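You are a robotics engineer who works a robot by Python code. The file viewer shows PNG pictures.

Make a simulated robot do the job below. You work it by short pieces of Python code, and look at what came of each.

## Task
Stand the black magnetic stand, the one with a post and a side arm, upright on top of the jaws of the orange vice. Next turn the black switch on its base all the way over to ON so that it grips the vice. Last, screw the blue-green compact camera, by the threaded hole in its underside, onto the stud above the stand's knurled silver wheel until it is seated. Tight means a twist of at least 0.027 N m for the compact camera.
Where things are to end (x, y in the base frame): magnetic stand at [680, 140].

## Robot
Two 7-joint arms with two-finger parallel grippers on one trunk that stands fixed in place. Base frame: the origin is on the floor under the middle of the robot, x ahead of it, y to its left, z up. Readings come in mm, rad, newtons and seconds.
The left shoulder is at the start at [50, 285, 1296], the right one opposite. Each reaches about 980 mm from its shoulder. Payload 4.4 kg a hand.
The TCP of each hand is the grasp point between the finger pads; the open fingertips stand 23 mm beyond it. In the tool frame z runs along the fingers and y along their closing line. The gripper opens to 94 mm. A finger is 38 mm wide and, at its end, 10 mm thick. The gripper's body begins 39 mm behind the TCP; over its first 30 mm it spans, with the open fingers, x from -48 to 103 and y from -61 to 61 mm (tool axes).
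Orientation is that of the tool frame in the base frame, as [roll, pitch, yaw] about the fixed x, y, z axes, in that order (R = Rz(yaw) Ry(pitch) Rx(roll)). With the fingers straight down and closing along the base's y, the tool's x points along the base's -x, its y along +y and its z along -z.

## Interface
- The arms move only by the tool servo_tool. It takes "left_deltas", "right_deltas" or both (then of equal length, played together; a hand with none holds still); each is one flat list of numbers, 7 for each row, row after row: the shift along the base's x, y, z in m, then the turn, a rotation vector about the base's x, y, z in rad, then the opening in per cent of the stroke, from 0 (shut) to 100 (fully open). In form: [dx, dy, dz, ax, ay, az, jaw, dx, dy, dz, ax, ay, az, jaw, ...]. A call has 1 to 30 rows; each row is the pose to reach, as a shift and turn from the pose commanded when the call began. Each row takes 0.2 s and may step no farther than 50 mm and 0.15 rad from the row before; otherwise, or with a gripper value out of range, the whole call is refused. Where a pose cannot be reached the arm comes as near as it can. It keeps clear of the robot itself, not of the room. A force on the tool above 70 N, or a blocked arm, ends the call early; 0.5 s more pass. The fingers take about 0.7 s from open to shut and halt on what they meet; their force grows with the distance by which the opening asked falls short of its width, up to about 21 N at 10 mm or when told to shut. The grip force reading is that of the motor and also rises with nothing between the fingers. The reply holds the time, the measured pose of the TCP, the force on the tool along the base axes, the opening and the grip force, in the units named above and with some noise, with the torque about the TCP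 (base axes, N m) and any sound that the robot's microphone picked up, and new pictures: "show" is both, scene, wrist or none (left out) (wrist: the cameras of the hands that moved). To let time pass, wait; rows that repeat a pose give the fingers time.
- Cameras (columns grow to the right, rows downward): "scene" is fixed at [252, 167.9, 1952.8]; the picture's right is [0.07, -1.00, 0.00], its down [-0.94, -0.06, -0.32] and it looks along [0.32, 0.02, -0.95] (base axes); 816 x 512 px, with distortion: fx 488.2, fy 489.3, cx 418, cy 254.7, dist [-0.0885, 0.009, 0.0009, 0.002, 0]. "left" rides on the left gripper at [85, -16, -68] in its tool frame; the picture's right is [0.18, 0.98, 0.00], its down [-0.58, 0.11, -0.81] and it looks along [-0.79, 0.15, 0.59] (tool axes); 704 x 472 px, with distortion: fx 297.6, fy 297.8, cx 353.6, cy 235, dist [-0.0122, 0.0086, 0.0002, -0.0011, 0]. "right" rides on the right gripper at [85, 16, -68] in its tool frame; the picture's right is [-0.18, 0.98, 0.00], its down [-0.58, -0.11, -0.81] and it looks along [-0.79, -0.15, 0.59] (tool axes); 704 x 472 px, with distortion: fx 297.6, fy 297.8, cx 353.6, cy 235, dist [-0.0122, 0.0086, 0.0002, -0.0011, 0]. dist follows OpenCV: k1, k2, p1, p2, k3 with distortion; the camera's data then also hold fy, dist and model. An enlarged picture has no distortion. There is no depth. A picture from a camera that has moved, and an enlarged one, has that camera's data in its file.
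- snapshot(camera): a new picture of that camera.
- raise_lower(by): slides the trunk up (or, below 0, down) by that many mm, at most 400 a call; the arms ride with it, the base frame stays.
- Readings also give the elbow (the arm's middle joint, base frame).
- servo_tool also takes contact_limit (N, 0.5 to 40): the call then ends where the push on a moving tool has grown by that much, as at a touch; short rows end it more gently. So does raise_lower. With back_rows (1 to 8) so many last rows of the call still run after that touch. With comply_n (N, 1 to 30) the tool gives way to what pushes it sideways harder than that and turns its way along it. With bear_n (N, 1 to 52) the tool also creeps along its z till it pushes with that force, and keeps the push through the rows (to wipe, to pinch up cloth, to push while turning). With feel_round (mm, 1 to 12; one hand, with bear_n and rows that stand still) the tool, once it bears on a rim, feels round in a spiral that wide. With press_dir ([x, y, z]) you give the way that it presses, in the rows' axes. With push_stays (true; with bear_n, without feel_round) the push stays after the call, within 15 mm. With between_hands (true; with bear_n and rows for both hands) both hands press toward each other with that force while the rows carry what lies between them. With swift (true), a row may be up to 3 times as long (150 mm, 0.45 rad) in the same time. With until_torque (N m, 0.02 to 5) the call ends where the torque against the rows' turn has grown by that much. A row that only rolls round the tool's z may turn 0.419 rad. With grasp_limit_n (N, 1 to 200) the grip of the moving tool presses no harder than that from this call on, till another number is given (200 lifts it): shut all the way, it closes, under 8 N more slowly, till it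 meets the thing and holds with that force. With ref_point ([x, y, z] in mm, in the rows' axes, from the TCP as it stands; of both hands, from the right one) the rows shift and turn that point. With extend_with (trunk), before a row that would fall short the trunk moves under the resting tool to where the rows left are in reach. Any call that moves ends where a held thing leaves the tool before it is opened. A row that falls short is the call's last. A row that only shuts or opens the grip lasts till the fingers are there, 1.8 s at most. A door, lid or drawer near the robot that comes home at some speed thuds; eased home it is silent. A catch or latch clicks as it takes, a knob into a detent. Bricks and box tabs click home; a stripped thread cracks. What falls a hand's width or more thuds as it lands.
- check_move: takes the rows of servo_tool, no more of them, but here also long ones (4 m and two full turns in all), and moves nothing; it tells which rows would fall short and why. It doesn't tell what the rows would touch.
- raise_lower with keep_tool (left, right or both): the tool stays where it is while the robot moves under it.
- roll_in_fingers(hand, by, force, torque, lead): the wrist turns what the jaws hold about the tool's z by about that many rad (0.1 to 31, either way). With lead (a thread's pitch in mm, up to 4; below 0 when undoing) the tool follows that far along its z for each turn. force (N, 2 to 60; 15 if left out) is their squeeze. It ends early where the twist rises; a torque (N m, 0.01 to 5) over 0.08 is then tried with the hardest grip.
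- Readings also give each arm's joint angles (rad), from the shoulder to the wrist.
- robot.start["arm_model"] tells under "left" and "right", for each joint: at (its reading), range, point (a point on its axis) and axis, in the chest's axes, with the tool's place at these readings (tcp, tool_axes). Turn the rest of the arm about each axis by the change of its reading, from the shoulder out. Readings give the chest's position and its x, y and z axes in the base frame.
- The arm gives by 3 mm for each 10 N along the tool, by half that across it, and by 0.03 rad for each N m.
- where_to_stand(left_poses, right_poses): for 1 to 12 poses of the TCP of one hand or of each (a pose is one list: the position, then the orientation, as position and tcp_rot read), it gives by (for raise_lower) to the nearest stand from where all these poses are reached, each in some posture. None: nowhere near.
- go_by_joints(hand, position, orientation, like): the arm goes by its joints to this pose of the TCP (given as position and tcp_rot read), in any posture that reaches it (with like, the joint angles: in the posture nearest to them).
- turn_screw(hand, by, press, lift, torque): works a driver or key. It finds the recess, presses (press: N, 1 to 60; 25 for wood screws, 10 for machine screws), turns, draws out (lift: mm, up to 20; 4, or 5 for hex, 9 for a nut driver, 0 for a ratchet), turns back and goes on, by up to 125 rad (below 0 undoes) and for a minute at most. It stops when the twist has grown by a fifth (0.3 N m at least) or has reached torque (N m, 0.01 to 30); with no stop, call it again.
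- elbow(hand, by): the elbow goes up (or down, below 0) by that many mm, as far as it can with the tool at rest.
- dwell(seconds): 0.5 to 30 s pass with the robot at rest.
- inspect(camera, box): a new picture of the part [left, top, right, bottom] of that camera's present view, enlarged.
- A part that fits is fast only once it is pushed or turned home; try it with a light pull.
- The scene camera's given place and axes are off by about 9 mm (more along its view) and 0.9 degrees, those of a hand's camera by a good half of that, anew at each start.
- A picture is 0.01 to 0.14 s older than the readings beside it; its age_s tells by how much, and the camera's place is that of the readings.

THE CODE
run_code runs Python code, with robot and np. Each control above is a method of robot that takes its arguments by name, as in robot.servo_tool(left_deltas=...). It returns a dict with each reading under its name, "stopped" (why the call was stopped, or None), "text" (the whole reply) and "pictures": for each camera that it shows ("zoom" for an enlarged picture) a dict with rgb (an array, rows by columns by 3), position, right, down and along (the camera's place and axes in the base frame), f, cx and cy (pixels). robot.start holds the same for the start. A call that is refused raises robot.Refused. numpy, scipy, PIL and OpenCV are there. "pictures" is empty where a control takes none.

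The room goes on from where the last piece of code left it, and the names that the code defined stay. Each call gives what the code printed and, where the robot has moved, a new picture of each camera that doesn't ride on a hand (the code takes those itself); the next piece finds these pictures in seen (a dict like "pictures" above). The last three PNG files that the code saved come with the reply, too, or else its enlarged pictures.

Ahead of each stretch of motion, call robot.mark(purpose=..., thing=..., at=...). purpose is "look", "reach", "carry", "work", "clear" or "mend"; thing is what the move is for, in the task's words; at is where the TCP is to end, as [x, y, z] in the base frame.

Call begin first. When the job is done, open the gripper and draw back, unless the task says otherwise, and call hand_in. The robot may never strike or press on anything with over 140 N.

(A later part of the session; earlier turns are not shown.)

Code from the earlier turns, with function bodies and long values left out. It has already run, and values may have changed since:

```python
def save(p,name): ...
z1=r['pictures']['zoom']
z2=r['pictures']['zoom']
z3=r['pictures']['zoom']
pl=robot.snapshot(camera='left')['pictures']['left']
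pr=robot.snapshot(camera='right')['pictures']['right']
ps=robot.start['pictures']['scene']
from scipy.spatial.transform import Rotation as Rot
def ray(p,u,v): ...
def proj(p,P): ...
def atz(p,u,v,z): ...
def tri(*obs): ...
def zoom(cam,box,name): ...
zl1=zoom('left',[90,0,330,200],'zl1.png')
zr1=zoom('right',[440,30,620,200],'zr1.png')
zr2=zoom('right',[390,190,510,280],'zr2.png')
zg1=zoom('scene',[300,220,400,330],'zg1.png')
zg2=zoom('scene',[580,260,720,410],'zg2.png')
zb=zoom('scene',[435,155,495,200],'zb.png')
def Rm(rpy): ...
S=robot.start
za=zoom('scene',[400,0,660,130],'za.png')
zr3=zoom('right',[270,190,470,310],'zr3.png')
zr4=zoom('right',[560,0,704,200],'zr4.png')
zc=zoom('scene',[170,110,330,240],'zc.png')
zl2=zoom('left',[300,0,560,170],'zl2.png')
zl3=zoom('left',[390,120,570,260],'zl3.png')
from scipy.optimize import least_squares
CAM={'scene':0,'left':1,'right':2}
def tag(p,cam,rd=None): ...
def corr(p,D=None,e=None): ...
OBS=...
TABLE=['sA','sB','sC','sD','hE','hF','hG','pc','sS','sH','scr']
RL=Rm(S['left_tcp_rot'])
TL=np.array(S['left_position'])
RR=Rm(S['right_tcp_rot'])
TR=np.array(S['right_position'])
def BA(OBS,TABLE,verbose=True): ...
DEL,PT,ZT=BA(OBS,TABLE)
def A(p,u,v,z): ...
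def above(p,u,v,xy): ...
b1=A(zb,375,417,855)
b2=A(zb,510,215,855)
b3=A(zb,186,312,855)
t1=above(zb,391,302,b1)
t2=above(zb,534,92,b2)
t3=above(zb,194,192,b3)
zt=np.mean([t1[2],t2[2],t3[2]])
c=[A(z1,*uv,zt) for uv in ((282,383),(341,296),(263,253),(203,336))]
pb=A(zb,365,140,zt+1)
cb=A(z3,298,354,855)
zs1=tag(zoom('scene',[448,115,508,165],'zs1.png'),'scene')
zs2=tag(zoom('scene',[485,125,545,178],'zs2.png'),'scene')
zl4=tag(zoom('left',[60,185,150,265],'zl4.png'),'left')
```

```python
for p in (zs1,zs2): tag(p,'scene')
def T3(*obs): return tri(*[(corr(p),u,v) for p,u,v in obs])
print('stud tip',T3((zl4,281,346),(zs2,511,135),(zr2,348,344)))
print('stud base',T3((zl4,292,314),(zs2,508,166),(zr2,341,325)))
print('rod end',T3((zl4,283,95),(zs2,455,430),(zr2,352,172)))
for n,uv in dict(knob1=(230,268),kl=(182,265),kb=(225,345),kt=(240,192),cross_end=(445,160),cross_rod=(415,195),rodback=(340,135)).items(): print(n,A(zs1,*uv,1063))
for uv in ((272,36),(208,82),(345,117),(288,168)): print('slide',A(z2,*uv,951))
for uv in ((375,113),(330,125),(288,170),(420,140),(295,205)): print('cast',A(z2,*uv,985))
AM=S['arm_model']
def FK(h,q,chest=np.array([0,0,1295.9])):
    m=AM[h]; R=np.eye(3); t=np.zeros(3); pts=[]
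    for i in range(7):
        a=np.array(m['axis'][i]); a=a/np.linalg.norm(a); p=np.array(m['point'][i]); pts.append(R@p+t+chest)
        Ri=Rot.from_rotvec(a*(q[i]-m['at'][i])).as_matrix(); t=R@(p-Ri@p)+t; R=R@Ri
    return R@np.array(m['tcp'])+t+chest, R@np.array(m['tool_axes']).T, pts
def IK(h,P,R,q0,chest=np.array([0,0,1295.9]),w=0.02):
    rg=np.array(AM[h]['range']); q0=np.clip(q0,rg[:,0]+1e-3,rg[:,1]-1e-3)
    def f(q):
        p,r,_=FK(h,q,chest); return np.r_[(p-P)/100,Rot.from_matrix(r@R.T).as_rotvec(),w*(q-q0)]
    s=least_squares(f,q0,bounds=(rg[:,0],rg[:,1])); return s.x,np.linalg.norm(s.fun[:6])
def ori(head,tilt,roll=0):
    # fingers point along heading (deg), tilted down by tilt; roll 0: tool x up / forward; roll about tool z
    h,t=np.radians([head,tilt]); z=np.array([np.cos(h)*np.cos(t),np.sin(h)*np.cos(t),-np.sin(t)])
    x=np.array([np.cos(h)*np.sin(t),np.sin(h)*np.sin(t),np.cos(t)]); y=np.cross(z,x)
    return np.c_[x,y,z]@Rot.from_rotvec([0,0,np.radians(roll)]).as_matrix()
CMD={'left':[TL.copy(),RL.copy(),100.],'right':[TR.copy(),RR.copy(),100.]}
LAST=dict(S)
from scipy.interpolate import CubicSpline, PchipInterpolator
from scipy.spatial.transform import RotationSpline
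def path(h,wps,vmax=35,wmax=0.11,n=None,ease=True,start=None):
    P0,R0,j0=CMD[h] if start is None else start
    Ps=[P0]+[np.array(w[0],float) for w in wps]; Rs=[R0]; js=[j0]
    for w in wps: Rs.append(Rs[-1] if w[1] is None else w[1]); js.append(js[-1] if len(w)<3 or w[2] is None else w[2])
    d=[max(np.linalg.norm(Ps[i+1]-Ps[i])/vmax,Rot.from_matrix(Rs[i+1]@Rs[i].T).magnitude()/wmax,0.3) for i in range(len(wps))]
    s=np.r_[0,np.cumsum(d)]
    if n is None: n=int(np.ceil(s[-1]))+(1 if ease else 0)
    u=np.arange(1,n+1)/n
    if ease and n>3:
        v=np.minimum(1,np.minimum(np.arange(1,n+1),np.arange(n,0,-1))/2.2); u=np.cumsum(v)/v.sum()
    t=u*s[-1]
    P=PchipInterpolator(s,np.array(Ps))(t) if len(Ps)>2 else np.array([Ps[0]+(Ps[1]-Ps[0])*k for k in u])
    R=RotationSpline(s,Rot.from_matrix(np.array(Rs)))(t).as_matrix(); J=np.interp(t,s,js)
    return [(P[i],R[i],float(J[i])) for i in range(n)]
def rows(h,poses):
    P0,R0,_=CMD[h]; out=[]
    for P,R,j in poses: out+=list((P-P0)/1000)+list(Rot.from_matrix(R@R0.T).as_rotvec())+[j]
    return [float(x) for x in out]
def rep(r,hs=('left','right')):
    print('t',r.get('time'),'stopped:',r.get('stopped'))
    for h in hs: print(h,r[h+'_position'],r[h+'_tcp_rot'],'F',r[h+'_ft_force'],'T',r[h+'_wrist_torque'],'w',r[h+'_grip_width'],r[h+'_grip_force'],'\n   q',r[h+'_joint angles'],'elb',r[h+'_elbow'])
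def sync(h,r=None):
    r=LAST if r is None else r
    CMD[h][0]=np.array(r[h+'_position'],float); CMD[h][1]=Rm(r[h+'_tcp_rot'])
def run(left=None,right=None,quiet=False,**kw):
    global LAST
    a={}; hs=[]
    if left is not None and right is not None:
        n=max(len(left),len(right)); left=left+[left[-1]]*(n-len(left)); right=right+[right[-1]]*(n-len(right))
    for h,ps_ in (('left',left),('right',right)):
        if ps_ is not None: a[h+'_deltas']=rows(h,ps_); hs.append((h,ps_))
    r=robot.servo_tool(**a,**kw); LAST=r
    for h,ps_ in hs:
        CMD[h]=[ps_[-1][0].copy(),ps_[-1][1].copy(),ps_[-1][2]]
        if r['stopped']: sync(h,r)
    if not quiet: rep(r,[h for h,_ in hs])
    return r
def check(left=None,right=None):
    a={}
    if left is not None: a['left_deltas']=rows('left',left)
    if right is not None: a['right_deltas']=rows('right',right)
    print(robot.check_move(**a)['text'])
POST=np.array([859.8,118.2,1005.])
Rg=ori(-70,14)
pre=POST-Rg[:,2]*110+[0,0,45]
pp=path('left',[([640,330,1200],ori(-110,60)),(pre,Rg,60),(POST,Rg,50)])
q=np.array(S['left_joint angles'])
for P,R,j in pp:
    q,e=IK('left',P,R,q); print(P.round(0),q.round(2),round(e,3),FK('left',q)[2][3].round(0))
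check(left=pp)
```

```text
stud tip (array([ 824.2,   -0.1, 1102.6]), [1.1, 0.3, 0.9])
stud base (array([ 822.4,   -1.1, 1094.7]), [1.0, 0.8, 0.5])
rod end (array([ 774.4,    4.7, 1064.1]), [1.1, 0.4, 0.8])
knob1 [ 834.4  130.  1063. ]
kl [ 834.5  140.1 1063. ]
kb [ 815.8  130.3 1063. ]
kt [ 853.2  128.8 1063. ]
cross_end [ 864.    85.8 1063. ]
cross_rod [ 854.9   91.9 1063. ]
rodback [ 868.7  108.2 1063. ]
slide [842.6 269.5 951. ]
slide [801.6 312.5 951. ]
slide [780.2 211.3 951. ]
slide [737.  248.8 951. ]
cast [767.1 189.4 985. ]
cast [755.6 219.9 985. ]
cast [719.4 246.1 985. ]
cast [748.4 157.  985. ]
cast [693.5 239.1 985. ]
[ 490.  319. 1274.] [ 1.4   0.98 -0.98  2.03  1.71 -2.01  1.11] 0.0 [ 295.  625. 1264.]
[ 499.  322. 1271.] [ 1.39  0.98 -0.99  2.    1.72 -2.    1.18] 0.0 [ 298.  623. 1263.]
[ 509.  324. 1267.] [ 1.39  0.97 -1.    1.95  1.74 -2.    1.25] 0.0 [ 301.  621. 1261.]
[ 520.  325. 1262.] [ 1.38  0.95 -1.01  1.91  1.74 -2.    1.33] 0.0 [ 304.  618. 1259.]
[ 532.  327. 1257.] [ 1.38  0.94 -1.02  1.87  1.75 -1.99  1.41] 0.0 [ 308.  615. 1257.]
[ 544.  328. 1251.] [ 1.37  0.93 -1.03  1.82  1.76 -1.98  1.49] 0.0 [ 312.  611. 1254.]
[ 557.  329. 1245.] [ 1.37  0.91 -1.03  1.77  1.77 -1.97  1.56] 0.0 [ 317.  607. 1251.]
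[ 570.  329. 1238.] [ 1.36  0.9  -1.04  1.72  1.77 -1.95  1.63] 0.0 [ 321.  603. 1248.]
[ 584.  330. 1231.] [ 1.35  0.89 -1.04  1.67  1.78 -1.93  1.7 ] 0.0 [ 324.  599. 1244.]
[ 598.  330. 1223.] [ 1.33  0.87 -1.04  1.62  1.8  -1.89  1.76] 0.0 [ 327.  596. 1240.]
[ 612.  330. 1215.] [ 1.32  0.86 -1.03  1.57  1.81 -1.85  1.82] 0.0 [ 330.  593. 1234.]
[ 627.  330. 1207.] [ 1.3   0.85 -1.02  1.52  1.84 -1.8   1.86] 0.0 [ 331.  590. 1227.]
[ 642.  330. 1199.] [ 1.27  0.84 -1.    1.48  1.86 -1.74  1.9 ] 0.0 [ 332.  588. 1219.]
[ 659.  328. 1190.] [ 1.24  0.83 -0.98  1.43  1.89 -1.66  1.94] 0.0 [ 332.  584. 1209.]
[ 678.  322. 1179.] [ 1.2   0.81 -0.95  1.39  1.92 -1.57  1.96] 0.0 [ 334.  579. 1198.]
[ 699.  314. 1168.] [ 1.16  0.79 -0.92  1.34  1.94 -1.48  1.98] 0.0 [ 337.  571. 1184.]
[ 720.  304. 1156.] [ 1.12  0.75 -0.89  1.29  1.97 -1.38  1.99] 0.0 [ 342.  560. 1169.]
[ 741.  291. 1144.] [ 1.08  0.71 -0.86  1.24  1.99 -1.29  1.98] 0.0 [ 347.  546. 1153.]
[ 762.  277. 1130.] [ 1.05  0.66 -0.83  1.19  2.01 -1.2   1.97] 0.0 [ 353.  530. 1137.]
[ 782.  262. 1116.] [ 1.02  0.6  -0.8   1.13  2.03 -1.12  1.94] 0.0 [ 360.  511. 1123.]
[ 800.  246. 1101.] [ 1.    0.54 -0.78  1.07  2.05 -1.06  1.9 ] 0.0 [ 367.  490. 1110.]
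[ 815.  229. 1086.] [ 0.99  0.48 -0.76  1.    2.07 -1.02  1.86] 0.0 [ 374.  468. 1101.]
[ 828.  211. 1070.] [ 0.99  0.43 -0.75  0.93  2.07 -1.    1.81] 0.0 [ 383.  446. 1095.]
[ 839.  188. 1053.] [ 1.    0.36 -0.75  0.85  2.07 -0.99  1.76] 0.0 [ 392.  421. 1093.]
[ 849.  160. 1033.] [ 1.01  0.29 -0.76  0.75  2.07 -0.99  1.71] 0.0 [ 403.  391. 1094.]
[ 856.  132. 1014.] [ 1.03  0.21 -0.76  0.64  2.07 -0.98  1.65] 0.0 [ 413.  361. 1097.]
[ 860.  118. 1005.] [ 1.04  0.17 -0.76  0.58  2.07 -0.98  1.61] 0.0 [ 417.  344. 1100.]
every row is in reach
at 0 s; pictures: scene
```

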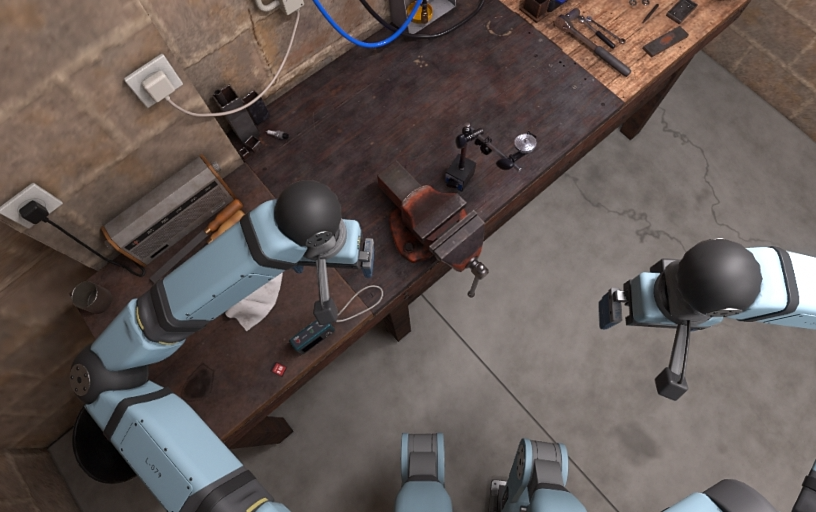

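```python
robot.mark(purpose='reach',thing='magnetic stand',at=[860,118,1000])
pp=path('left',[([650,325,1200],ori(-112,58),100),([812,250,1105],ori(-70,18),90)],vmax=38,wmax=0.125)
print(len(pp))
r=run(left=pp)
def snap(cam,name=None):
    p=tag(robot.snapshot(camera=cam)['pictures'][cam],cam)
    if name: save(p,name)
    return p
def zoom(cam,box,name=None):
    p=tag(robot.inspect(camera=cam,box=[int(b) for b in box])['pictures']['zoom'],cam)
    if name: save(p,name)
    return p
l1=snap('left','l1.png')
```

```text
20
t 4.7 stopped: None
left [813.5, 251.5, 1104.8] [3.13, -1.261, -1.21] F [-0.2, 0.2, 0.6] T [-0.01, 0.03, 0.03] w 84.2 0.1 
   q [1.136, 0.606, -1.068, 1.031, 2.311, -0.935, 1.838] elb [375.2, 510.8, 1155.7]
at 5 s; pictures: scene, l1.png
```

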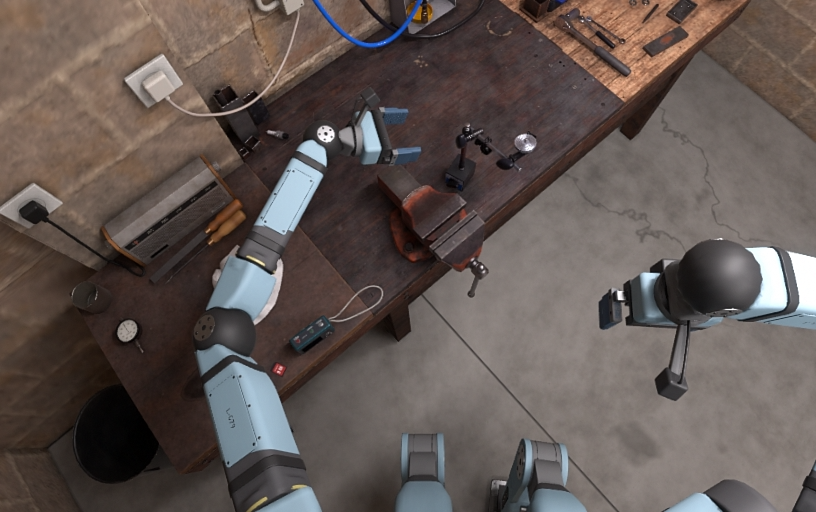

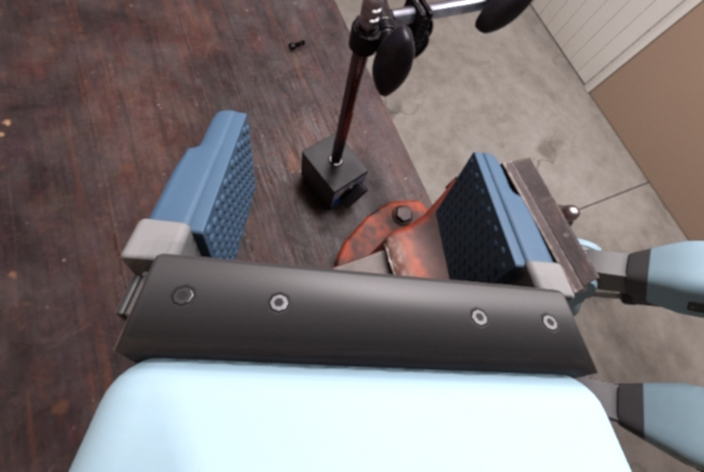

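```python
L1=dict(LAST)
m1=zoom('left',[280,0,460,120],'m1.png')
m2=zoom('left',[280,120,440,240],'m2.png')
m3=zoom('left',[480,140,640,310],'m3.png')
```

```text
at 5 s; pictures: m1.png, m2.png, m3.png
```

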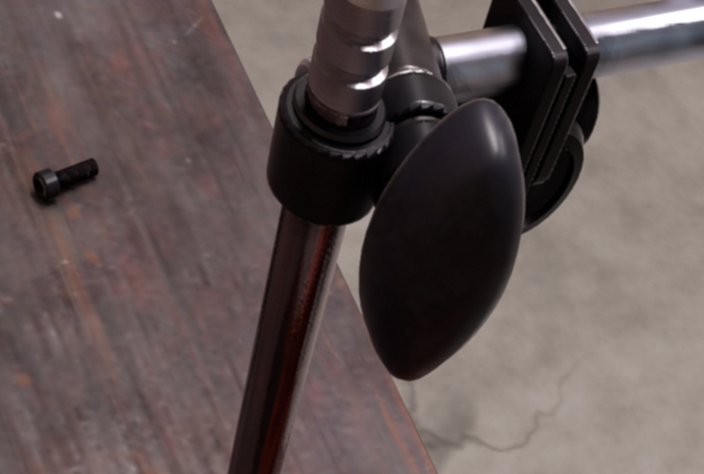

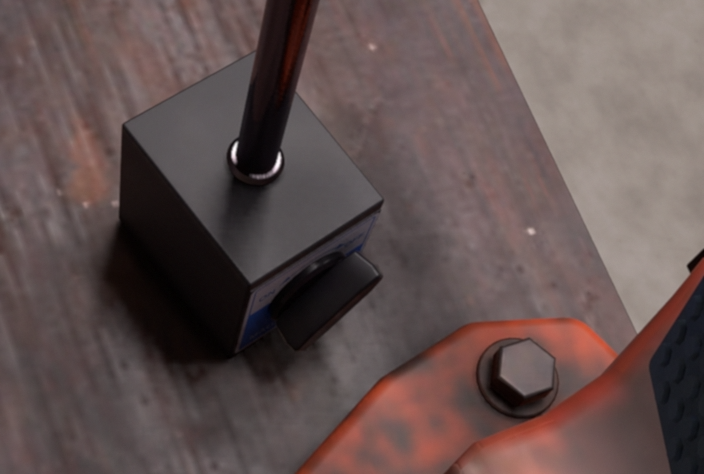

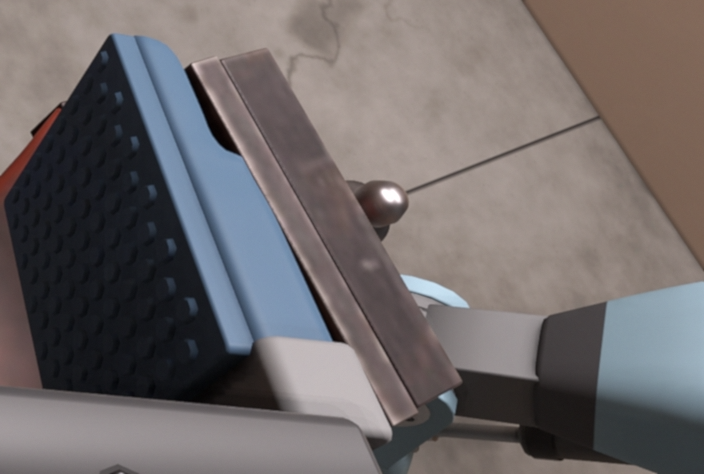

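```python
zcam=zoom('scene',[280,305,350,360],'zcam.png')
zg3=zoom('scene',[300,85,430,180],'zg3.png')
zstr=zoom('scene',[280,275,400,360],'zstr.png')
```

```text
at 5 s; pictures: zcam.png, zg3.png, zstr.png
```

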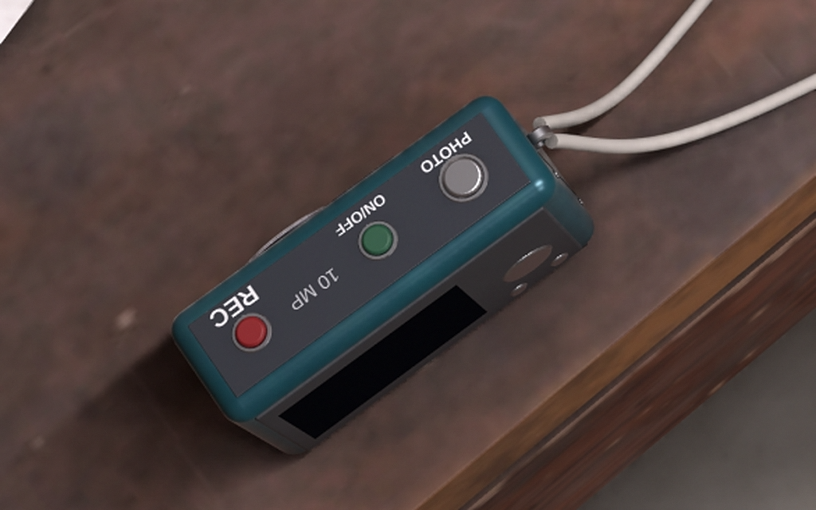

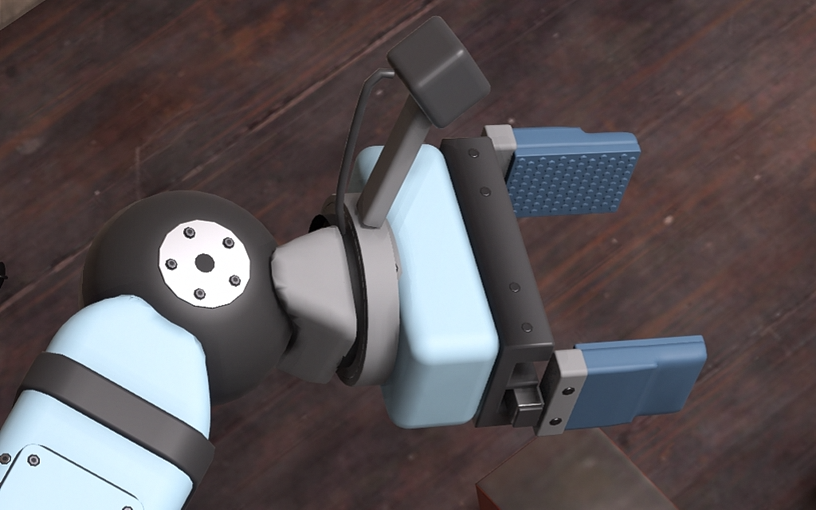

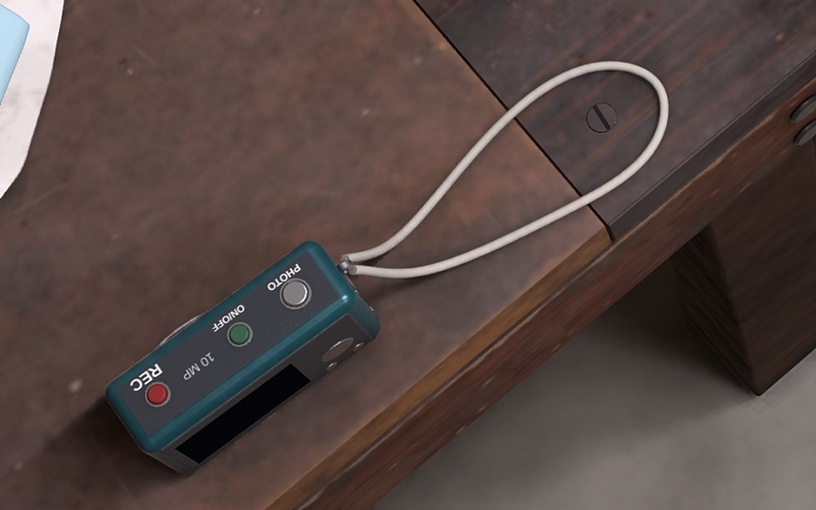

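```python
def pose(r,h): return Rm(r[h+'_tcp_rot']),np.array(r[h+'_position'],float)
TOOL=[]
def addscrews(p,RT,uvs,sg):
    for k,uv in enumerate(uvs):
        if uv is not None: TOOL.append((p,RT,('s',k),uv,sg))
addscrews(pl,(RL,TL),((181,295),(277,302),(479,317),(549,322)),1.5)
addscrews(pr,(RR,TR),((152,349),(219,344),(402,333),(489,327)),1.5)
addscrews(zg1,(RL,TL),((421,218),(362,214),(216,206),None),4)
addscrews(zg2,(RR,TR),(None,None,(399,219),(348,215)),4)
addscrews(zg3,pose(L1,'left'),((474,152),(485,190),(514,286),(527,327)),3)
TOOL+= [(pl,(RL,TL),('f',-47.1),(230,110),3),(pl,(RL,TL),('f',47.1),(487,153),3),(pr,(RR,TR),('f',-47.1),(217,178),3),(pr,(RR,TR),('f',47.1),(458,140),3),
        (zg3,pose(L1,'left'),('f',-42.1),(640,148),4),(zg3,pose(L1,'left'),('f',42.1),(703,336),4)]
def BA(OBS,TABLE,verbose=True,show=None):
    names=list(OBS); X0=[tri(*[(corr(p),u,v) for p,u,v in OBS[n]])[0] for n in names]
    x0=np.r_[DEL.ravel(),[855,25.7,-46.3,21.3,38.7,18.6],np.ravel(X0)]
    def res(x,det=False):
        D=x[:18].reshape(3,6); zt,xr,zr,y1,y2,xf=x[18:24]; X=x[24:].reshape(-1,3); r=[]; dd={}
        cache={}
        def C(p):
            if id(p) not in cache: cache[id(p)]=corr(p,D)
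            return cache[id(p)]
        r+=list(D[0,:3]/np.array([5,5,8]))+list(D[0,3:]/0.009)
        for k in (1,2): r+=list(D[k,:3]/3)+list(D[k,3:]/0.005)
        for n,P in zip(names,X):
            dd[n]=[]
            for p,u,v in OBS[n]:
                sg=np.hypot(1.5,p['f']*(0.0007 if p['cam']=='scene' else 0.0015))
                e=(proj(C(p),P)-[u,v])/sg; r+=list(e); dd[n].append(round(float(np.linalg.norm(e)),1))
            if n in TABLE: r.append((P[2]-zt)/0.7)
        for p,(R,T),(k,a),uv,sg in TOOL:
            q=[xr,(-y2,-y1,y1,y2)[a],zr] if k=='s' else [xf,a,23]
            e=(proj(C(p),T+R@np.array(q))-uv)/sg; r.extend(e); dd.setdefault('tool',[]).append(round(float(np.linalg.norm(e)),1))
        r.append((xf-18.5)/1)
        return dd if det else np.array(r)
    s=least_squares(res,x0,loss='soft_l1',f_scale=1.5,x_scale='jac')
    D=s.x[:18].reshape(3,6); X=dict(zip(names,s.x[24:].reshape(-1,3)))
    if verbose:
        print('D',D[:,:3].round(1),np.degrees(D[:,3:]).round(2),s.x[18:24].round(1))
        dd=res(s.x,True); cov=np.linalg.inv(s.jac.T@s.jac); sd=np.sqrt(np.diag(cov))[24:].reshape(-1,3)
        for n,q in zip(names,sd):
            if show is None or n in show or max(dd[n])>2: print(n,X[n].round(1),dd[n],q.round(1))
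        print(dd['tool'])
    return D,X,s.x[18]
OBS['mbL']=[(z2,412,348),(zl1,316,152),(zr1,421,170),(m3,463,383)]
OBS['mbR']+=[(m3,268,49)]
OBS['mpR']+=[(m3,190,66)]; OBS['mpL']+=[(m3,394,425)]
OBS['fiL']=[(z2,353,287),(zr1,486,234)]
OBS['ball']+=[(m3,384,203)]
OBS['tscr']=[(zs2,537,74),(zr2,138,155),(m1,46,184)]
OBS['stud']=[(zl4,281,346),(zs2,511,135),(zr2,348,344)]
OBS['rod']=[(zl4,283,95),(zs2,455,430),(zr2,352,172)]
OBS['tFR']=[(zb,391,302),(m2,383,200)]; OBS['tFL']=[(zb,194,192),(m2,250,283)]; OBS['tBL']=[(z1,263,253),(m2,123,124)]
OBS['foot']=[(zb,365,140),(m2,256,160)]; OBS['bFL']=[(zb,186,312),(m2,235,354)]
OBS['spot']=[(zb,785,327),(m2,530,231)]; TABLE+=['spot']
DEL,PT,ZT=BA(OBS,TABLE,show=['mbL','mbR','mpR','mpL','fiL','fiR','ball','tscr','stud','rod','tFR','tFL','tBL','foot','bFL','spot'])
print('knob1 low',T3((m1,408,380),(zs1,225,343)),'high',T3((m1,485,100),(zs1,240,200)), above(m1,408,380,[834,130]),above(m1,485,100,[834,130]))
print('collar bottom',above(m1,312,195,PT['foot']))
print('wing', T3((m2,381,277),(zb,310,372)), T3((m2,295,349),(zb,208,358)), T3((m2,357,252),(zb,338,325)))
```

```text
D [[-3.  -9.9  7.6]
 [-2.5  3.3  1. ]
 [ 6.4 -4.9 -4.7]] [[ 0.76 -0.43 -0.05]
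 [-0.34  0.14 -0.15]
 [ 0.38 -0.21  0.04]] [858.6  25.4 -47.1  21.4  39.   18.4]
mpL [620.9 179.7 992.4] [0.5, 0.1, 1.1, 0.7] [0.7 0.8 1. ]
mpR [711.   90.  991.4] [0.1, 0.9, 0.5] [0.7 1.1 1.2]
mbL [595.6 152.8 987.8] [0.4, 0.3, 0.5, 0.2] [0.7 0.8 1.1]
mbR [683.7  65.3 987.9] [1.0, 0.3, 0.6] [0.8 1.1 1.2]
fiL [633.9 194.1 995.5] [0.8, 0.6] [1.7 1.4 2.9]
fiR [725.5 106.6 993.5] [0.4, 0.4] [2.3 1.2 3.3]
stud [ 823.1   -0.9 1104. ] [0.2, 0.2, 0.4] [1.2 0.9 1.3]
rod [ 773.6    4.  1065.2] [0.1, 0.4, 0.4] [1.1 0.9 1.3]
tscr [1002.1  -56.6  862.6] [1.0, 0.7, 0.4] [1.7 1.6 2. ]
ball [596.5  65.6 946.8] [1.0, 1.1, 1.4, 0.3] [0.8 1.  1.3]
tFR [821.1 109.4 911.4] [0.6, 0.5] [0.8 1.2 1.9]
tFL [844.2 152.3 912.1] [0.7, 0.5] [0.9 1.1 2.2]
tBL [896.9 123.6 910.8] [0.3, 0.2] [1.2 1.4 2.6]
foot [858.7 116.7 912.9] [0.5, 0.4] [1.  1.2 2.1]
bFL [842.9 151.6 860.4] [0.6, 0.5] [1.  1.2 2.6]
spot [787.2  19.5 858.6] [61.0, 47.4] [1.7 1.9 3.1]
[0.4, 0.2, 0.3, 0.3, 0.8, 0.4, 0.3, 0.5, 0.3, 0.4, 0.1, 0.3, 0.3, 0.4, 0.4, 0.1, 0.4, 0.6, 0.6, 0.5, 0.4, 0.9, 1.3]
knob1 low (array([ 832. ,  128.1, 1037.9]), [0.1, 0.1]) high (array([ 835.1,  128.6, 1089.3]), [0.9, 0.9]) [ 831.8  129.8 1039.5] [ 835.6  130.2 1091. ]
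collar bottom [ 860.   117.  1054.1]
wing (array([811.5, 124.7, 896.6]), [1.0, 1.0]) (array([826.1, 146.3, 871.6]), [0.6, 0.6]) (array([821.9, 120.1, 897.2]), [0.1, 0.1])
at 5 s; pictures: none, as the robot has not moved
```

```python
del OBS['spot']; TABLE.remove('spot')
DEL,PT,ZT=BA(OBS,TABLE,show=['mbL','mbR','mpR','mpL','fiL','fiR','stud','rod','tFR','tFL','tBL','foot','bFL'])
POST=np.r_[PT['foot'][:2],1000.]
Rg=ori(-70,13)
hd=np.array([np.cos(np.radians(-70)),np.sin(np.radians(-70)),0])
G=POST+hd*2
pp=path('left',[(G-hd*100+[0,0,45],ori(-70,15),70),(G-hd*55+[0,0,9],Rg,50),(G,Rg,45)],vmax=20)
for P,R,j in pp: print(P.round(0),round(j))
check(left=pp)
```

```text
D [[-3.2 -9.2  7.4]
 [-2.5  3.2  0.9]
 [ 6.4 -4.9 -4.8]] [[ 0.81 -0.41 -0.08]
 [-0.36  0.14 -0.16]
 [ 0.37 -0.23  0.05]] [857.4  25.5 -47.1  21.4  39.   18.5]
mpL [620.9 179.7 992.5] [0.4, 0.1, 0.9, 0.6] [0.7 0.8 1.1]
mpR [711.   90.  991.5] [0.1, 0.9, 0.6] [0.7 1.1 1.2]
mbL [595.6 152.7 987.9] [0.3, 0.3, 0.6, 0.2] [0.7 0.8 1.1]
mbR [683.7  65.2 988. ] [0.9, 0.3, 0.6] [0.8 1.1 1.2]
fiL [634.  194.  995.5] [0.8, 0.6] [1.7 1.4 2.9]
fiR [725.8 106.5 993.3] [0.4, 0.4] [2.3 1.2 3.3]
stud [ 823.4   -1.1 1104. ] [0.3, 0.3, 0.4] [1.3 1.  1.3]
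rod [ 773.8    3.8 1065.2] [0.1, 0.4, 0.5] [1.1 0.9 1.3]
tFR [821.2 109.4 911.6] [0.4, 0.3] [0.8 1.2 1.9]
tFL [844.2 152.4 912.4] [0.5, 0.3] [0.9 1.1 2.2]
tBL [896.9 123.7 911. ] [0.0, 0.0] [1.2 1.4 2.6]
foot [858.7 116.7 913.1] [0.2, 0.2] [0.9 1.2 2.1]
bFL [843.  151.6 860.8] [0.4, 0.3] [1.  1.2 2.6]
[0.4, 0.2, 0.3, 0.3, 0.8, 0.4, 0.3, 0.5, 0.2, 0.4, 0.1, 0.3, 0.2, 0.4, 0.5, 0.1, 0.4, 0.6, 0.6, 0.5, 0.4, 1.0, 1.3]
[ 813.  246. 1097.] 88
[ 816.  237. 1082.] 83
[ 819.  226. 1066.] 78
[ 823.  215. 1052.] 72
[ 827.  202. 1038.] 67
[ 832.  189. 1023.] 60
[ 838.  174. 1012.] 53
[ 844.  158. 1006.] 49
[ 850.  141. 1002.] 47
[ 856.  124. 1000.] 46
[ 859.  115. 1000.] 45
every row is in reach
at 5 s; pictures: scene
```

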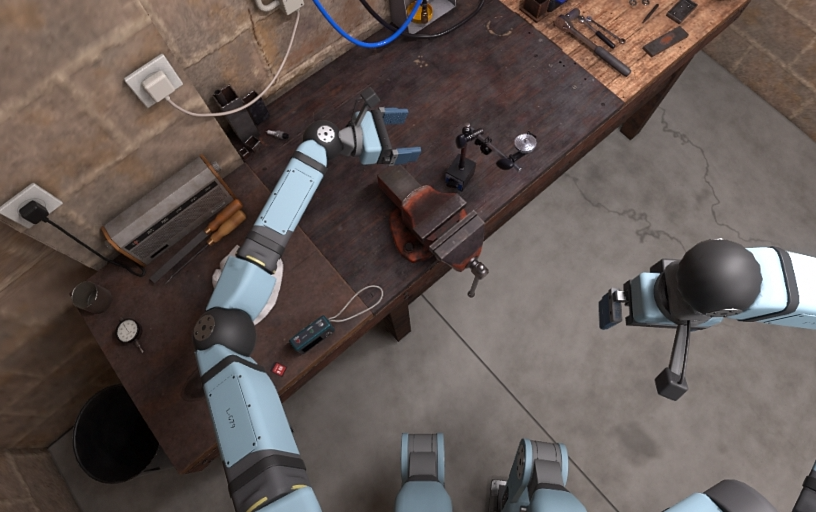

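```python
r=run(left=pp)
l2=snap('left','l2.png'); zz=zoom('scene',[380,90,550,210],'zz.png')
```

```text
t 7.7 stopped: None
left [860.2, 115.8, 1000.6] [-3.123, -1.342, -1.244] F [-0.2, 0.2, 0.8] T [0.01, -0.03, 0.05] w 42.4 0.1 
   q [1.093, 0.202, -0.983, 0.56, 2.332, -0.937, 1.532] elb [423.0, 354.1, 1113.6]
at 8 s; pictures: scene, l2.png, zz.png
```

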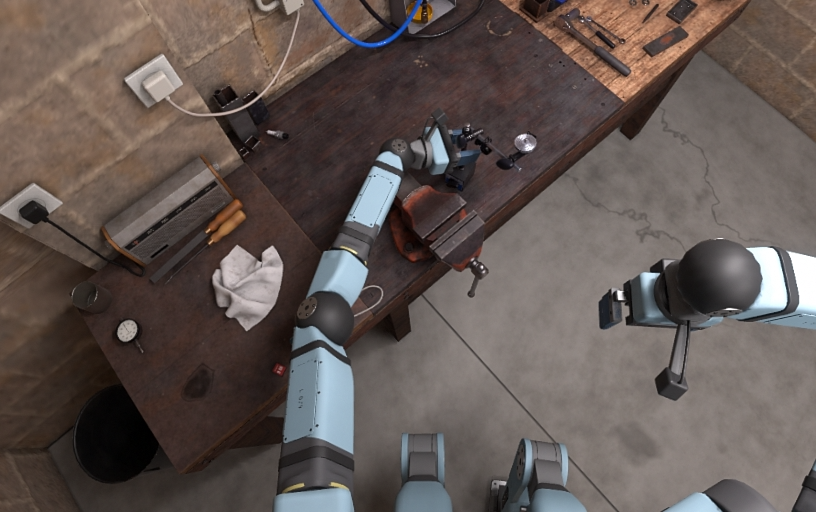

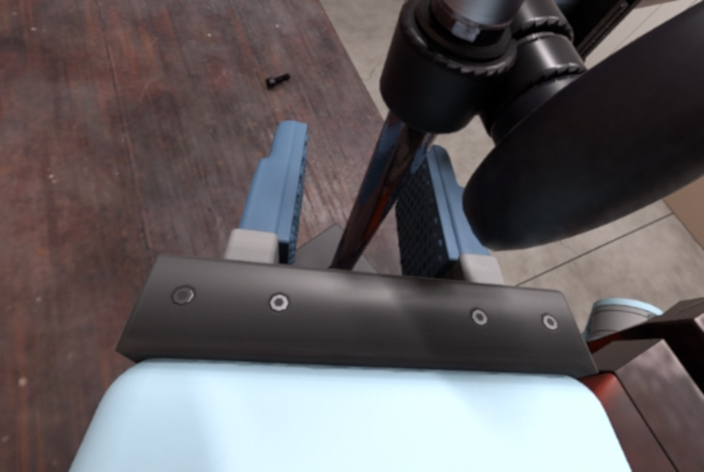

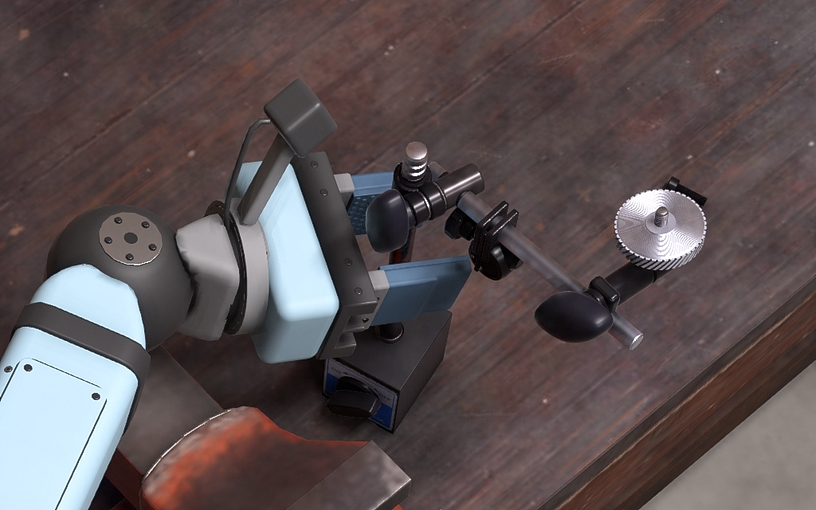

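```python
L2=dict(LAST)
R,T=pose(LAST,'left')
for uv in ((343,268),(409,130)):
    o,d=ray(corr(l2),*uv); t=((POST-o)[:2]@hd[:2])/(d[:2]@hd[:2]); P=o+t*d; print(P.round(1),(R.T@(P-T)).round(1))
```

```text
[855.6 115.6 934.3] [-64.9   4.7  13.7]
[ 856.9  116.1 1047.7] [ 45.6   2.8 -12. ]
at 8 s; pictures: none, as the robot has not moved
```

```python
P,R,_=CMD['left']; P=P+R[:,1]*2.8
r=run(left=[(P,R,30),(P,R,0),(P,R,0),(P,R,0)])
GR=dict(LAST)
robot.mark(purpose='carry',thing='magnetic stand',at=[678,140,1135])
r=run(left=[(P+[0,0,d],R,0) for d in (3,9,18,28)])
l3=snap('left','l3.png'); zz=zoom('scene',[380,90,550,210],'zz.png')
```

```text
t 8.8 stopped: None
left [856.6, 116.2, 999.8] [-3.134, -1.348, -1.23] F [1.3, 0.4, 0.2] T [-0.1, 0.0, 0.01] w 11.7 20.9 
   q [1.084, 0.211, -0.979, 0.581, 2.334, -0.93, 1.536] elb [420.9, 355.9, 1110.5]
t 10.2 stopped: None
left [858.3, 115.1, 1027.5] [-3.12, -1.342, -1.244] F [0.4, -0.3, -15.2] T [0.14, -0.1, -0.04] w 11.7 21.1 
   q [1.11, 0.257, -1.033, 0.67, 2.353, -0.89, 1.602] elb [420.2, 374.2, 1121.6]
at 10 s; pictures: scene, l3.png, zz.png
```

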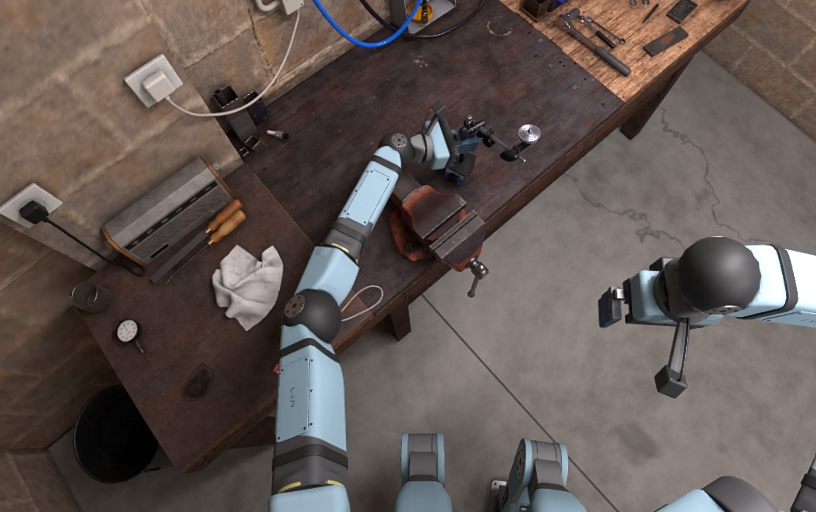

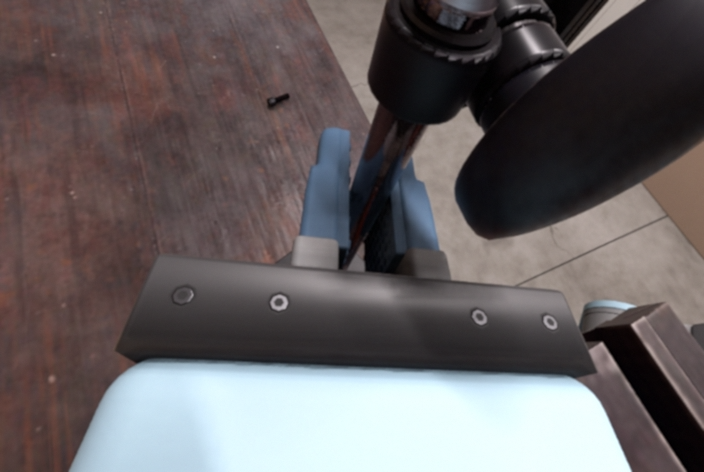

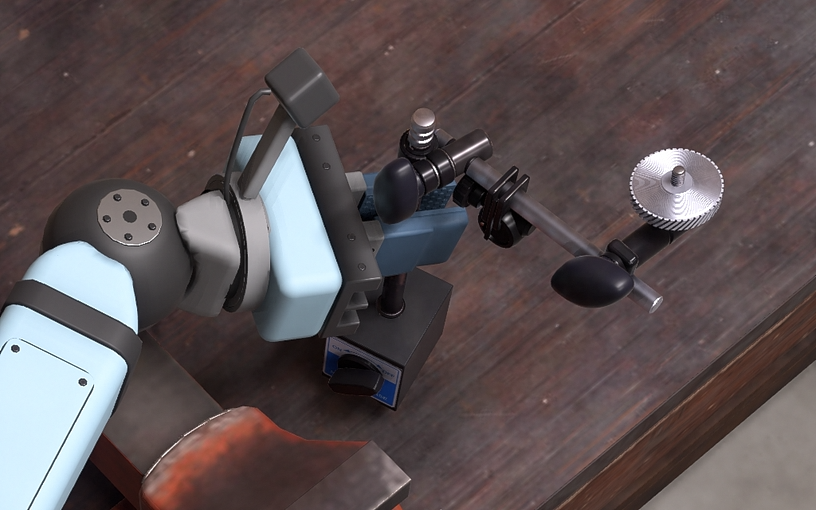

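```python
L3=dict(LAST)
zt=911.7
cs={k:A(z1,*uv,zt) for k,uv in dict(tFR=(282,383),tBR=(341,296),tBL=(263,253),tFL=(203,336)).items()}
cs['tFR']=A(zb,391,302,zt); cs['tBR']=A(zb,534,92,zt); cs['tFL']=A(zb,194,192,zt)
C0=np.mean(list(cs.values()),0); print(cs,C0)
ax=(cs['tFR']+cs['tFL']-cs['tBR']-cs['tBL']); a0=np.arctan2(ax[1],ax[0]); print(np.degrees(a0))
M={**cs,'bFR':above(zb,375,417,cs['tFR']),'bBR':above(zb,510,215,cs['tBR']),'bFL':above(zb,186,312,cs['tFL']),'foot':A(zb,365,140,zt+1),
   'top':above(zs1,301,99,C0),'stud':PT['stud'],'rod':PT['rod']}
print(M)
Rs0=Rot.from_rotvec([0,0,a0]).as_matrix(); O0=np.r_[C0[:2],857.4]
ML={k:Rs0.T@(v-O0) for k,v in M.items()}
for k,v in ML.items(): print(k,v.round(1))
def fitpose(ML,obs,R0,t0,extra=None):
    def f(x):
        R=Rot.from_rotvec(x[3:]).as_matrix()@R0; t=t0+x[:3]; r=[]
        for p,k,u,v in obs: r+=list((proj(corr(p),R@ML[k]+t)-[u,v])/np.hypot(1.2,p['f']*0.0005))
        if extra: r+=extra(R,t)
        return np.array(r)
    s=least_squares(f,np.zeros(6),x_scale=[1,1,1,.01,.01,.01]); R=Rot.from_rotvec(s.x[3:]).as_matrix()@R0
    sd=np.sqrt(np.diag(np.linalg.inv(s.jac.T@s.jac)))
    print('t',(t0+s.x[:3]).round(1),'rpy',Rot.from_matrix(R).as_euler('xyz',degrees=True).round(1),'up',R[:,2].round(3),'sd',sd[:3].round(1),np.degrees(sd[3:]).round(1),'res',np.abs(s.fun).max().round(1))
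    return R,t0+s.x[:3]
Rs,ts=fitpose(ML,[(zz,'top',423,117),(zz,'stud',679,170),(zz,'rod',656,305),(zz,'tFR',402,371),(zz,'tBR',452,286),(zz,'bFR',395,410)],Rs0,O0+[0,0,27],lambda R,t:[(t[2]-884)/2])
```

```text
{'tFR': array([820.9, 109.7, 911.7]), 'tBR': array([873.5,  81.1, 911.7]), 'tBL': array([896.5, 123.7, 911.7]), 'tFL': array([844.3, 152.6, 911.7])} [858.8   116.775 911.7  ]
151.24800344461036
{'tFR': array([820.9, 109.7, 911.7]), 'tBR': array([873.5,  81.1, 911.7]), 'tBL': array([896.5, 123.7, 911.7]), 'tFL': array([844.3, 152.6, 911.7]), 'bFR': array([820.8, 108.8, 858.5]), 'bBR': array([873.4,  80.7, 858. ]), 'bFL': array([844.3, 151.8, 857.8]), 'foot': array([858.8, 116.8, 912.7]), 'top': array([ 858.9,  117.4, 1090.1]), 'stud': array([ 823.388,   -1.069, 1103.957]), 'rod': array([ 773.835,    3.82 , 1065.203])}
tFR [29.8 24.4 54.3]
tBR [-30.   24.2  54.3]
tBL [-29.7 -24.2  54.3]
tFL [ 29.9 -24.4  54.3]
bFR [29.5 25.3  1.1]
bBR [-30.2  24.6   0.6]
bFL [ 29.6 -23.7   0.4]
foot [ 0.  -0.  55.3]
top [  0.2  -0.6 232.7]
stud [-25.6 120.3 246.6]
rod [ 20.2 139.9 207.8]
t [858.8 120.  884.3] rpy [ -0.9  -0.5 154.2] up [ 0.    -0.017  1.   ] sd [1.2 0.7 1.9] [0.2 0.3 0.4] res 2.1
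at 10 s; pictures: none, as the robot has not moved
```

```python
Rh,Th=CMD['left'][1],CMD['left'][0]
Rrel=Rh.T@Rs; trel=Rh.T@(ts-Th)
Rst=Rot.from_euler('z',135.3,degrees=True).as_matrix()
Rp=Rst@Rrel.T; Pp=np.array([676,141,992.5])-Rp@trel
print(Pp,Rot.from_matrix(Rp).as_euler('xyz'))
Rmid=Rot.from_rotvec(0.5*Rot.from_matrix(Rp@Rh.T).as_rotvec()).as_matrix()@Rh
pp=path('left',[([850,117,1110],None),([800,123,1163],Rmid),(Pp+[30,-4,32],Rp),(Pp+[0,0,12],Rp)],vmax=20)
for P,R,j in pp: print(P.round(0),end=' ')
r=run(left=pp)
r1=snap('right','r1.png'); zz=zoom('scene',[370,130,560,290],'zz.png')
```

```text
[ 672.86   138.296 1136.274] [ 3.115 -1.36  -1.525]
[ 857.  114. 1038.] [ 856.  115. 1057.] [ 854.  115. 1077.] [ 852.  116. 1096.] [ 849.  117. 1113.] [ 841.  119. 1131.] [ 826.  120. 1148.] [ 809.  122. 1160.] [ 792.  124. 1164.] [ 774.  126. 1166.] [ 753.  128. 1167.] [ 732.  131. 1168.] [ 712.  133. 1168.] [ 695.  135. 1166.] [ 680.  137. 1155.] [ 673.  138. 1148.] t 14.1 stopped: None
left [674.6, 140.5, 1146.1] [3.103, -1.362, -1.514] F [0.2, -0.4, -15.4] T [0.1, -0.09, 0.0] w 11.7 20.8 
   q [1.068, 0.679, -1.072, 1.485, 2.381, -0.925, 1.897] elb [348.3, 533.4, 1143.2]
at 14 s; pictures: scene, r1.png, zz.png
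```

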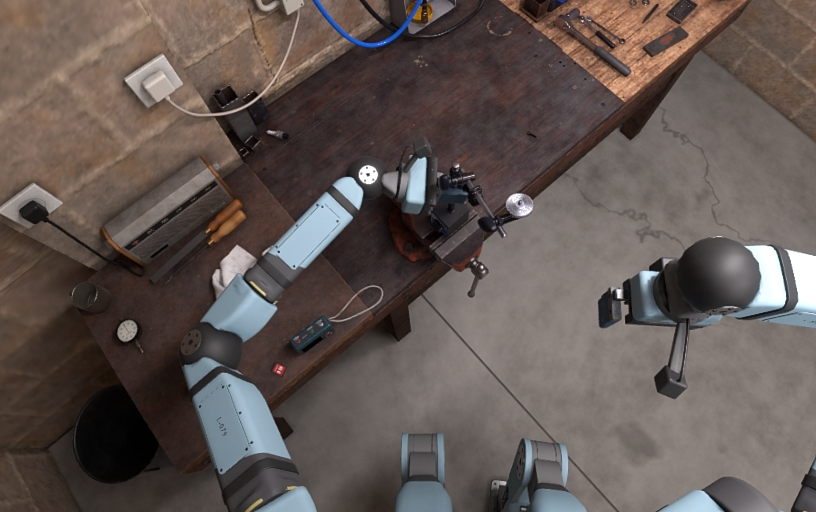

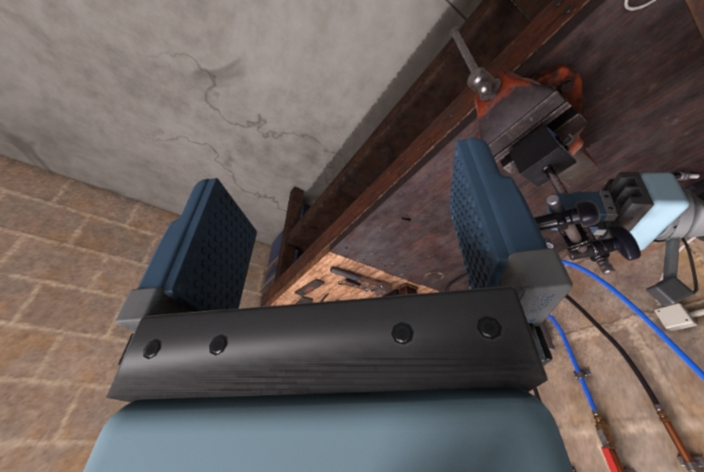

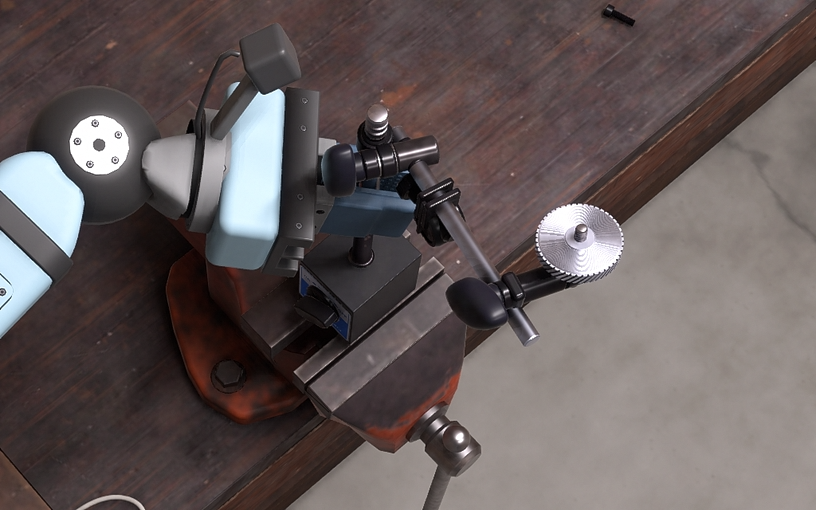

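```python
L4=dict(LAST)
n1=zoom('right',[480,85,620,200],'n1.png')
n2=zoom('right',[520,170,704,310],'n2.png')
n3=zoom('scene',[415,195,490,260],'n3.png')
```

```text
at 14 s; pictures: n1.png, n2.png, n3.png
```

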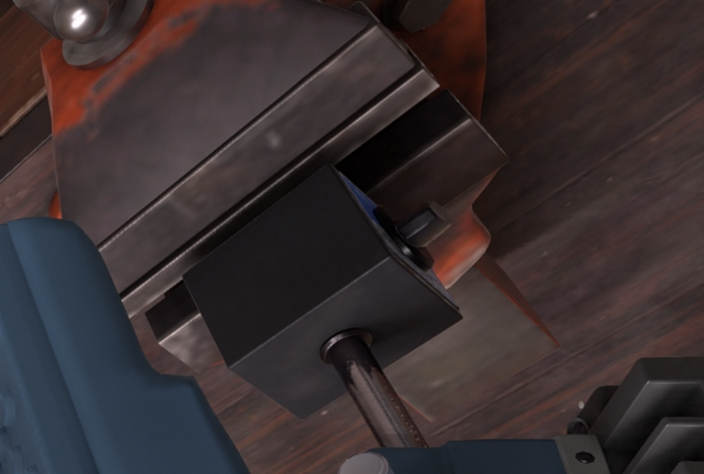

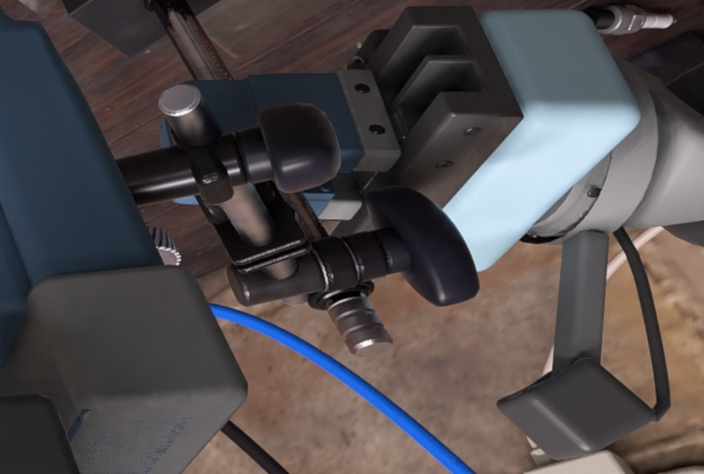

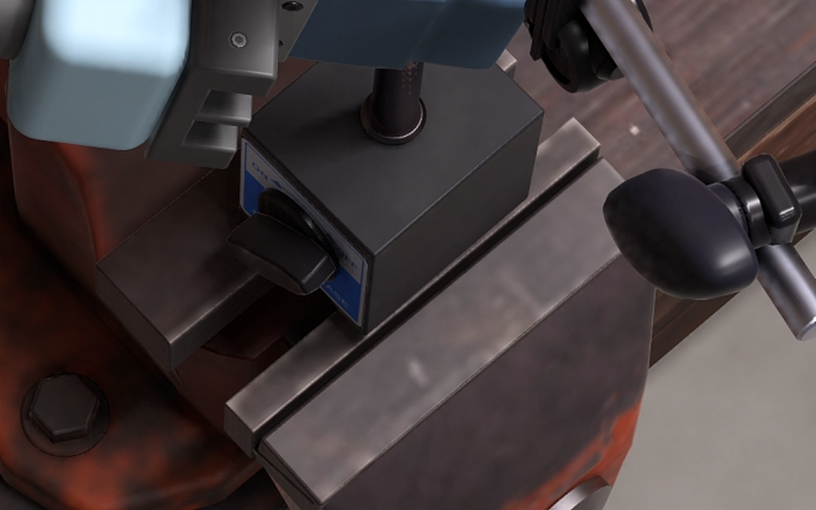

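```python
ML['bFR']=np.array([29.8,24.4,0.5]);ML['bBR']=np.array([-29.8,24.4,0.5]);ML['bFL']=np.array([29.8,-24.4,0.5])
ob=[(n1,'bFR',332,163),(n1,'bBR',183,277),(n1,'tFR',390,254),(n1,'tBR',228,368),(n1,'tBL',303,419),(n1,'tFL',462,317),(n1,'foot',346,348),(n2,'rod',180,100),(n2,'top',370,347),
(n3,'tFR',373,251),(n3,'tBR',544,110),(n3,'tFL',245,127),(n3,'bFR',364,333),(n3,'bBR',529,196),(n3,'foot',393,118),(zz,'top',377,111),(zz,'stud',581,230),(zz,'rod',532,339)]
Rs,ts=fitpose(ML,ob,Rst,np.array([676,141,1003.]))
print('mpL',T3((n3,226,404),(n1,440,86)),'fiL',T3((n3,170,343),(n1,474,119)),'foL',T3((n3,98,262),(n1,510,158)),'fiR',T3((z2,492,169),(n1,158,343)),'mpL2',T3((n3,254,434),(n1,423,67)))
print(A(n3,573,118,992),A(n3,600,147,992))
```

```text
t [ 674.5  142.9 1004.7] rpy [  0.1   0.1 135.6] up [-0.     0.003  1.   ] sd [0.3 0.2 0.3] [0.1 0.1 0.1] res 4.6
mpL (array([617.8, 180.2, 996. ]), [1.2, 1.2]) fiL (array([633.4, 196.4, 997.1]), [1.5, 1.5]) foL (array([655.8, 217.7, 994.5]), [2.2, 2.2]) fiR (array([724.3, 107.2, 994.6]), [1.5, 1.5]) mpL2 (array([610.1, 172.3, 994.8]), [1.4, 1.4])
[710.5  90.3 992. ] [702.3  82.6 992. ]
at 14 s; pictures: none, as the robot has not moved
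```

```python
P,R,_=CMD['left']; P=P+[1.5,-2,0]
r=run(left=[(P-[0,0,d],R,0) for d in (3,6,8,9.5,11,12.5,14,15,16,17,18)],contact_limit=10)
print(r['text'])
zz=zoom('scene',[370,130,560,290],'zz.png'); n1=zoom('right',[480,85,620,200],'n1.png')
```

```text
t 16.5 stopped: stopped in row 9 (left hand): the force on the tool changed by as much as was asked; the commanded pose now lies on the row's line, as far along as the tool got
left [676.4, 138.1, 1135.7] [3.133, -1.359, -1.544] F [0.5, 1.9, -10.5] T [0.16, -0.35, 0.03] w 11.7 21.1 
   q [1.052, 0.67, -1.072, 1.475, 2.372, -0.923, 1.878] elb [351.1, 533.6, 1135.5]
time: 16.5
left_position: [676.4, 138.1, 1135.7]
left_tcp_rot: [3.133, -1.359, -1.544]
left_ft_force: [0.5, 1.9, -10.5]
left_wrist_torque: [0.16, -0.35, 0.03]
left_grip_width: 11.7
left_grip_force: 21.1
left_joint angles: [1.052, 0.67, -1.072, 1.475, 2.372, -0.923, 1.878]
left_elbow: [351.1, 533.6, 1135.5]
right_position: [419.5, -112.3, 1336.2]
right_tcp_rot: [3.141, -0.002, 3.141]
right_ft_force: [-0.1, 1.4, -0.8]
right_wrist_torque: [0.01, 0.03, 0.0]
right_grip_width: 94.2
right_grip_force: 0.1
right_joint angles: [1.712, 0.541, -1.166, 2.066, -1.22, 1.922, -1.529]
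right_elbow: [415.8, -487.6, 1357.9]
left joints allow a turn about the tool's z of: [5.061, -1.396]
trunk travel left (down, up): [-375.0, 189.0]
chest position: [1.6, -0.9, 1295.7]
chest axes: [[1.0, 0.0, -0.001], [0.0, 1.0, -0.0001], [0.001, 0.0001, 1.0]]
stopped in row 9 (left hand): the force on the tool changed by as much as was asked; the commanded pose now lies on the row's line, as far along as the tool got
at 16 s; pictures: scene, zz.png, n1.png
```

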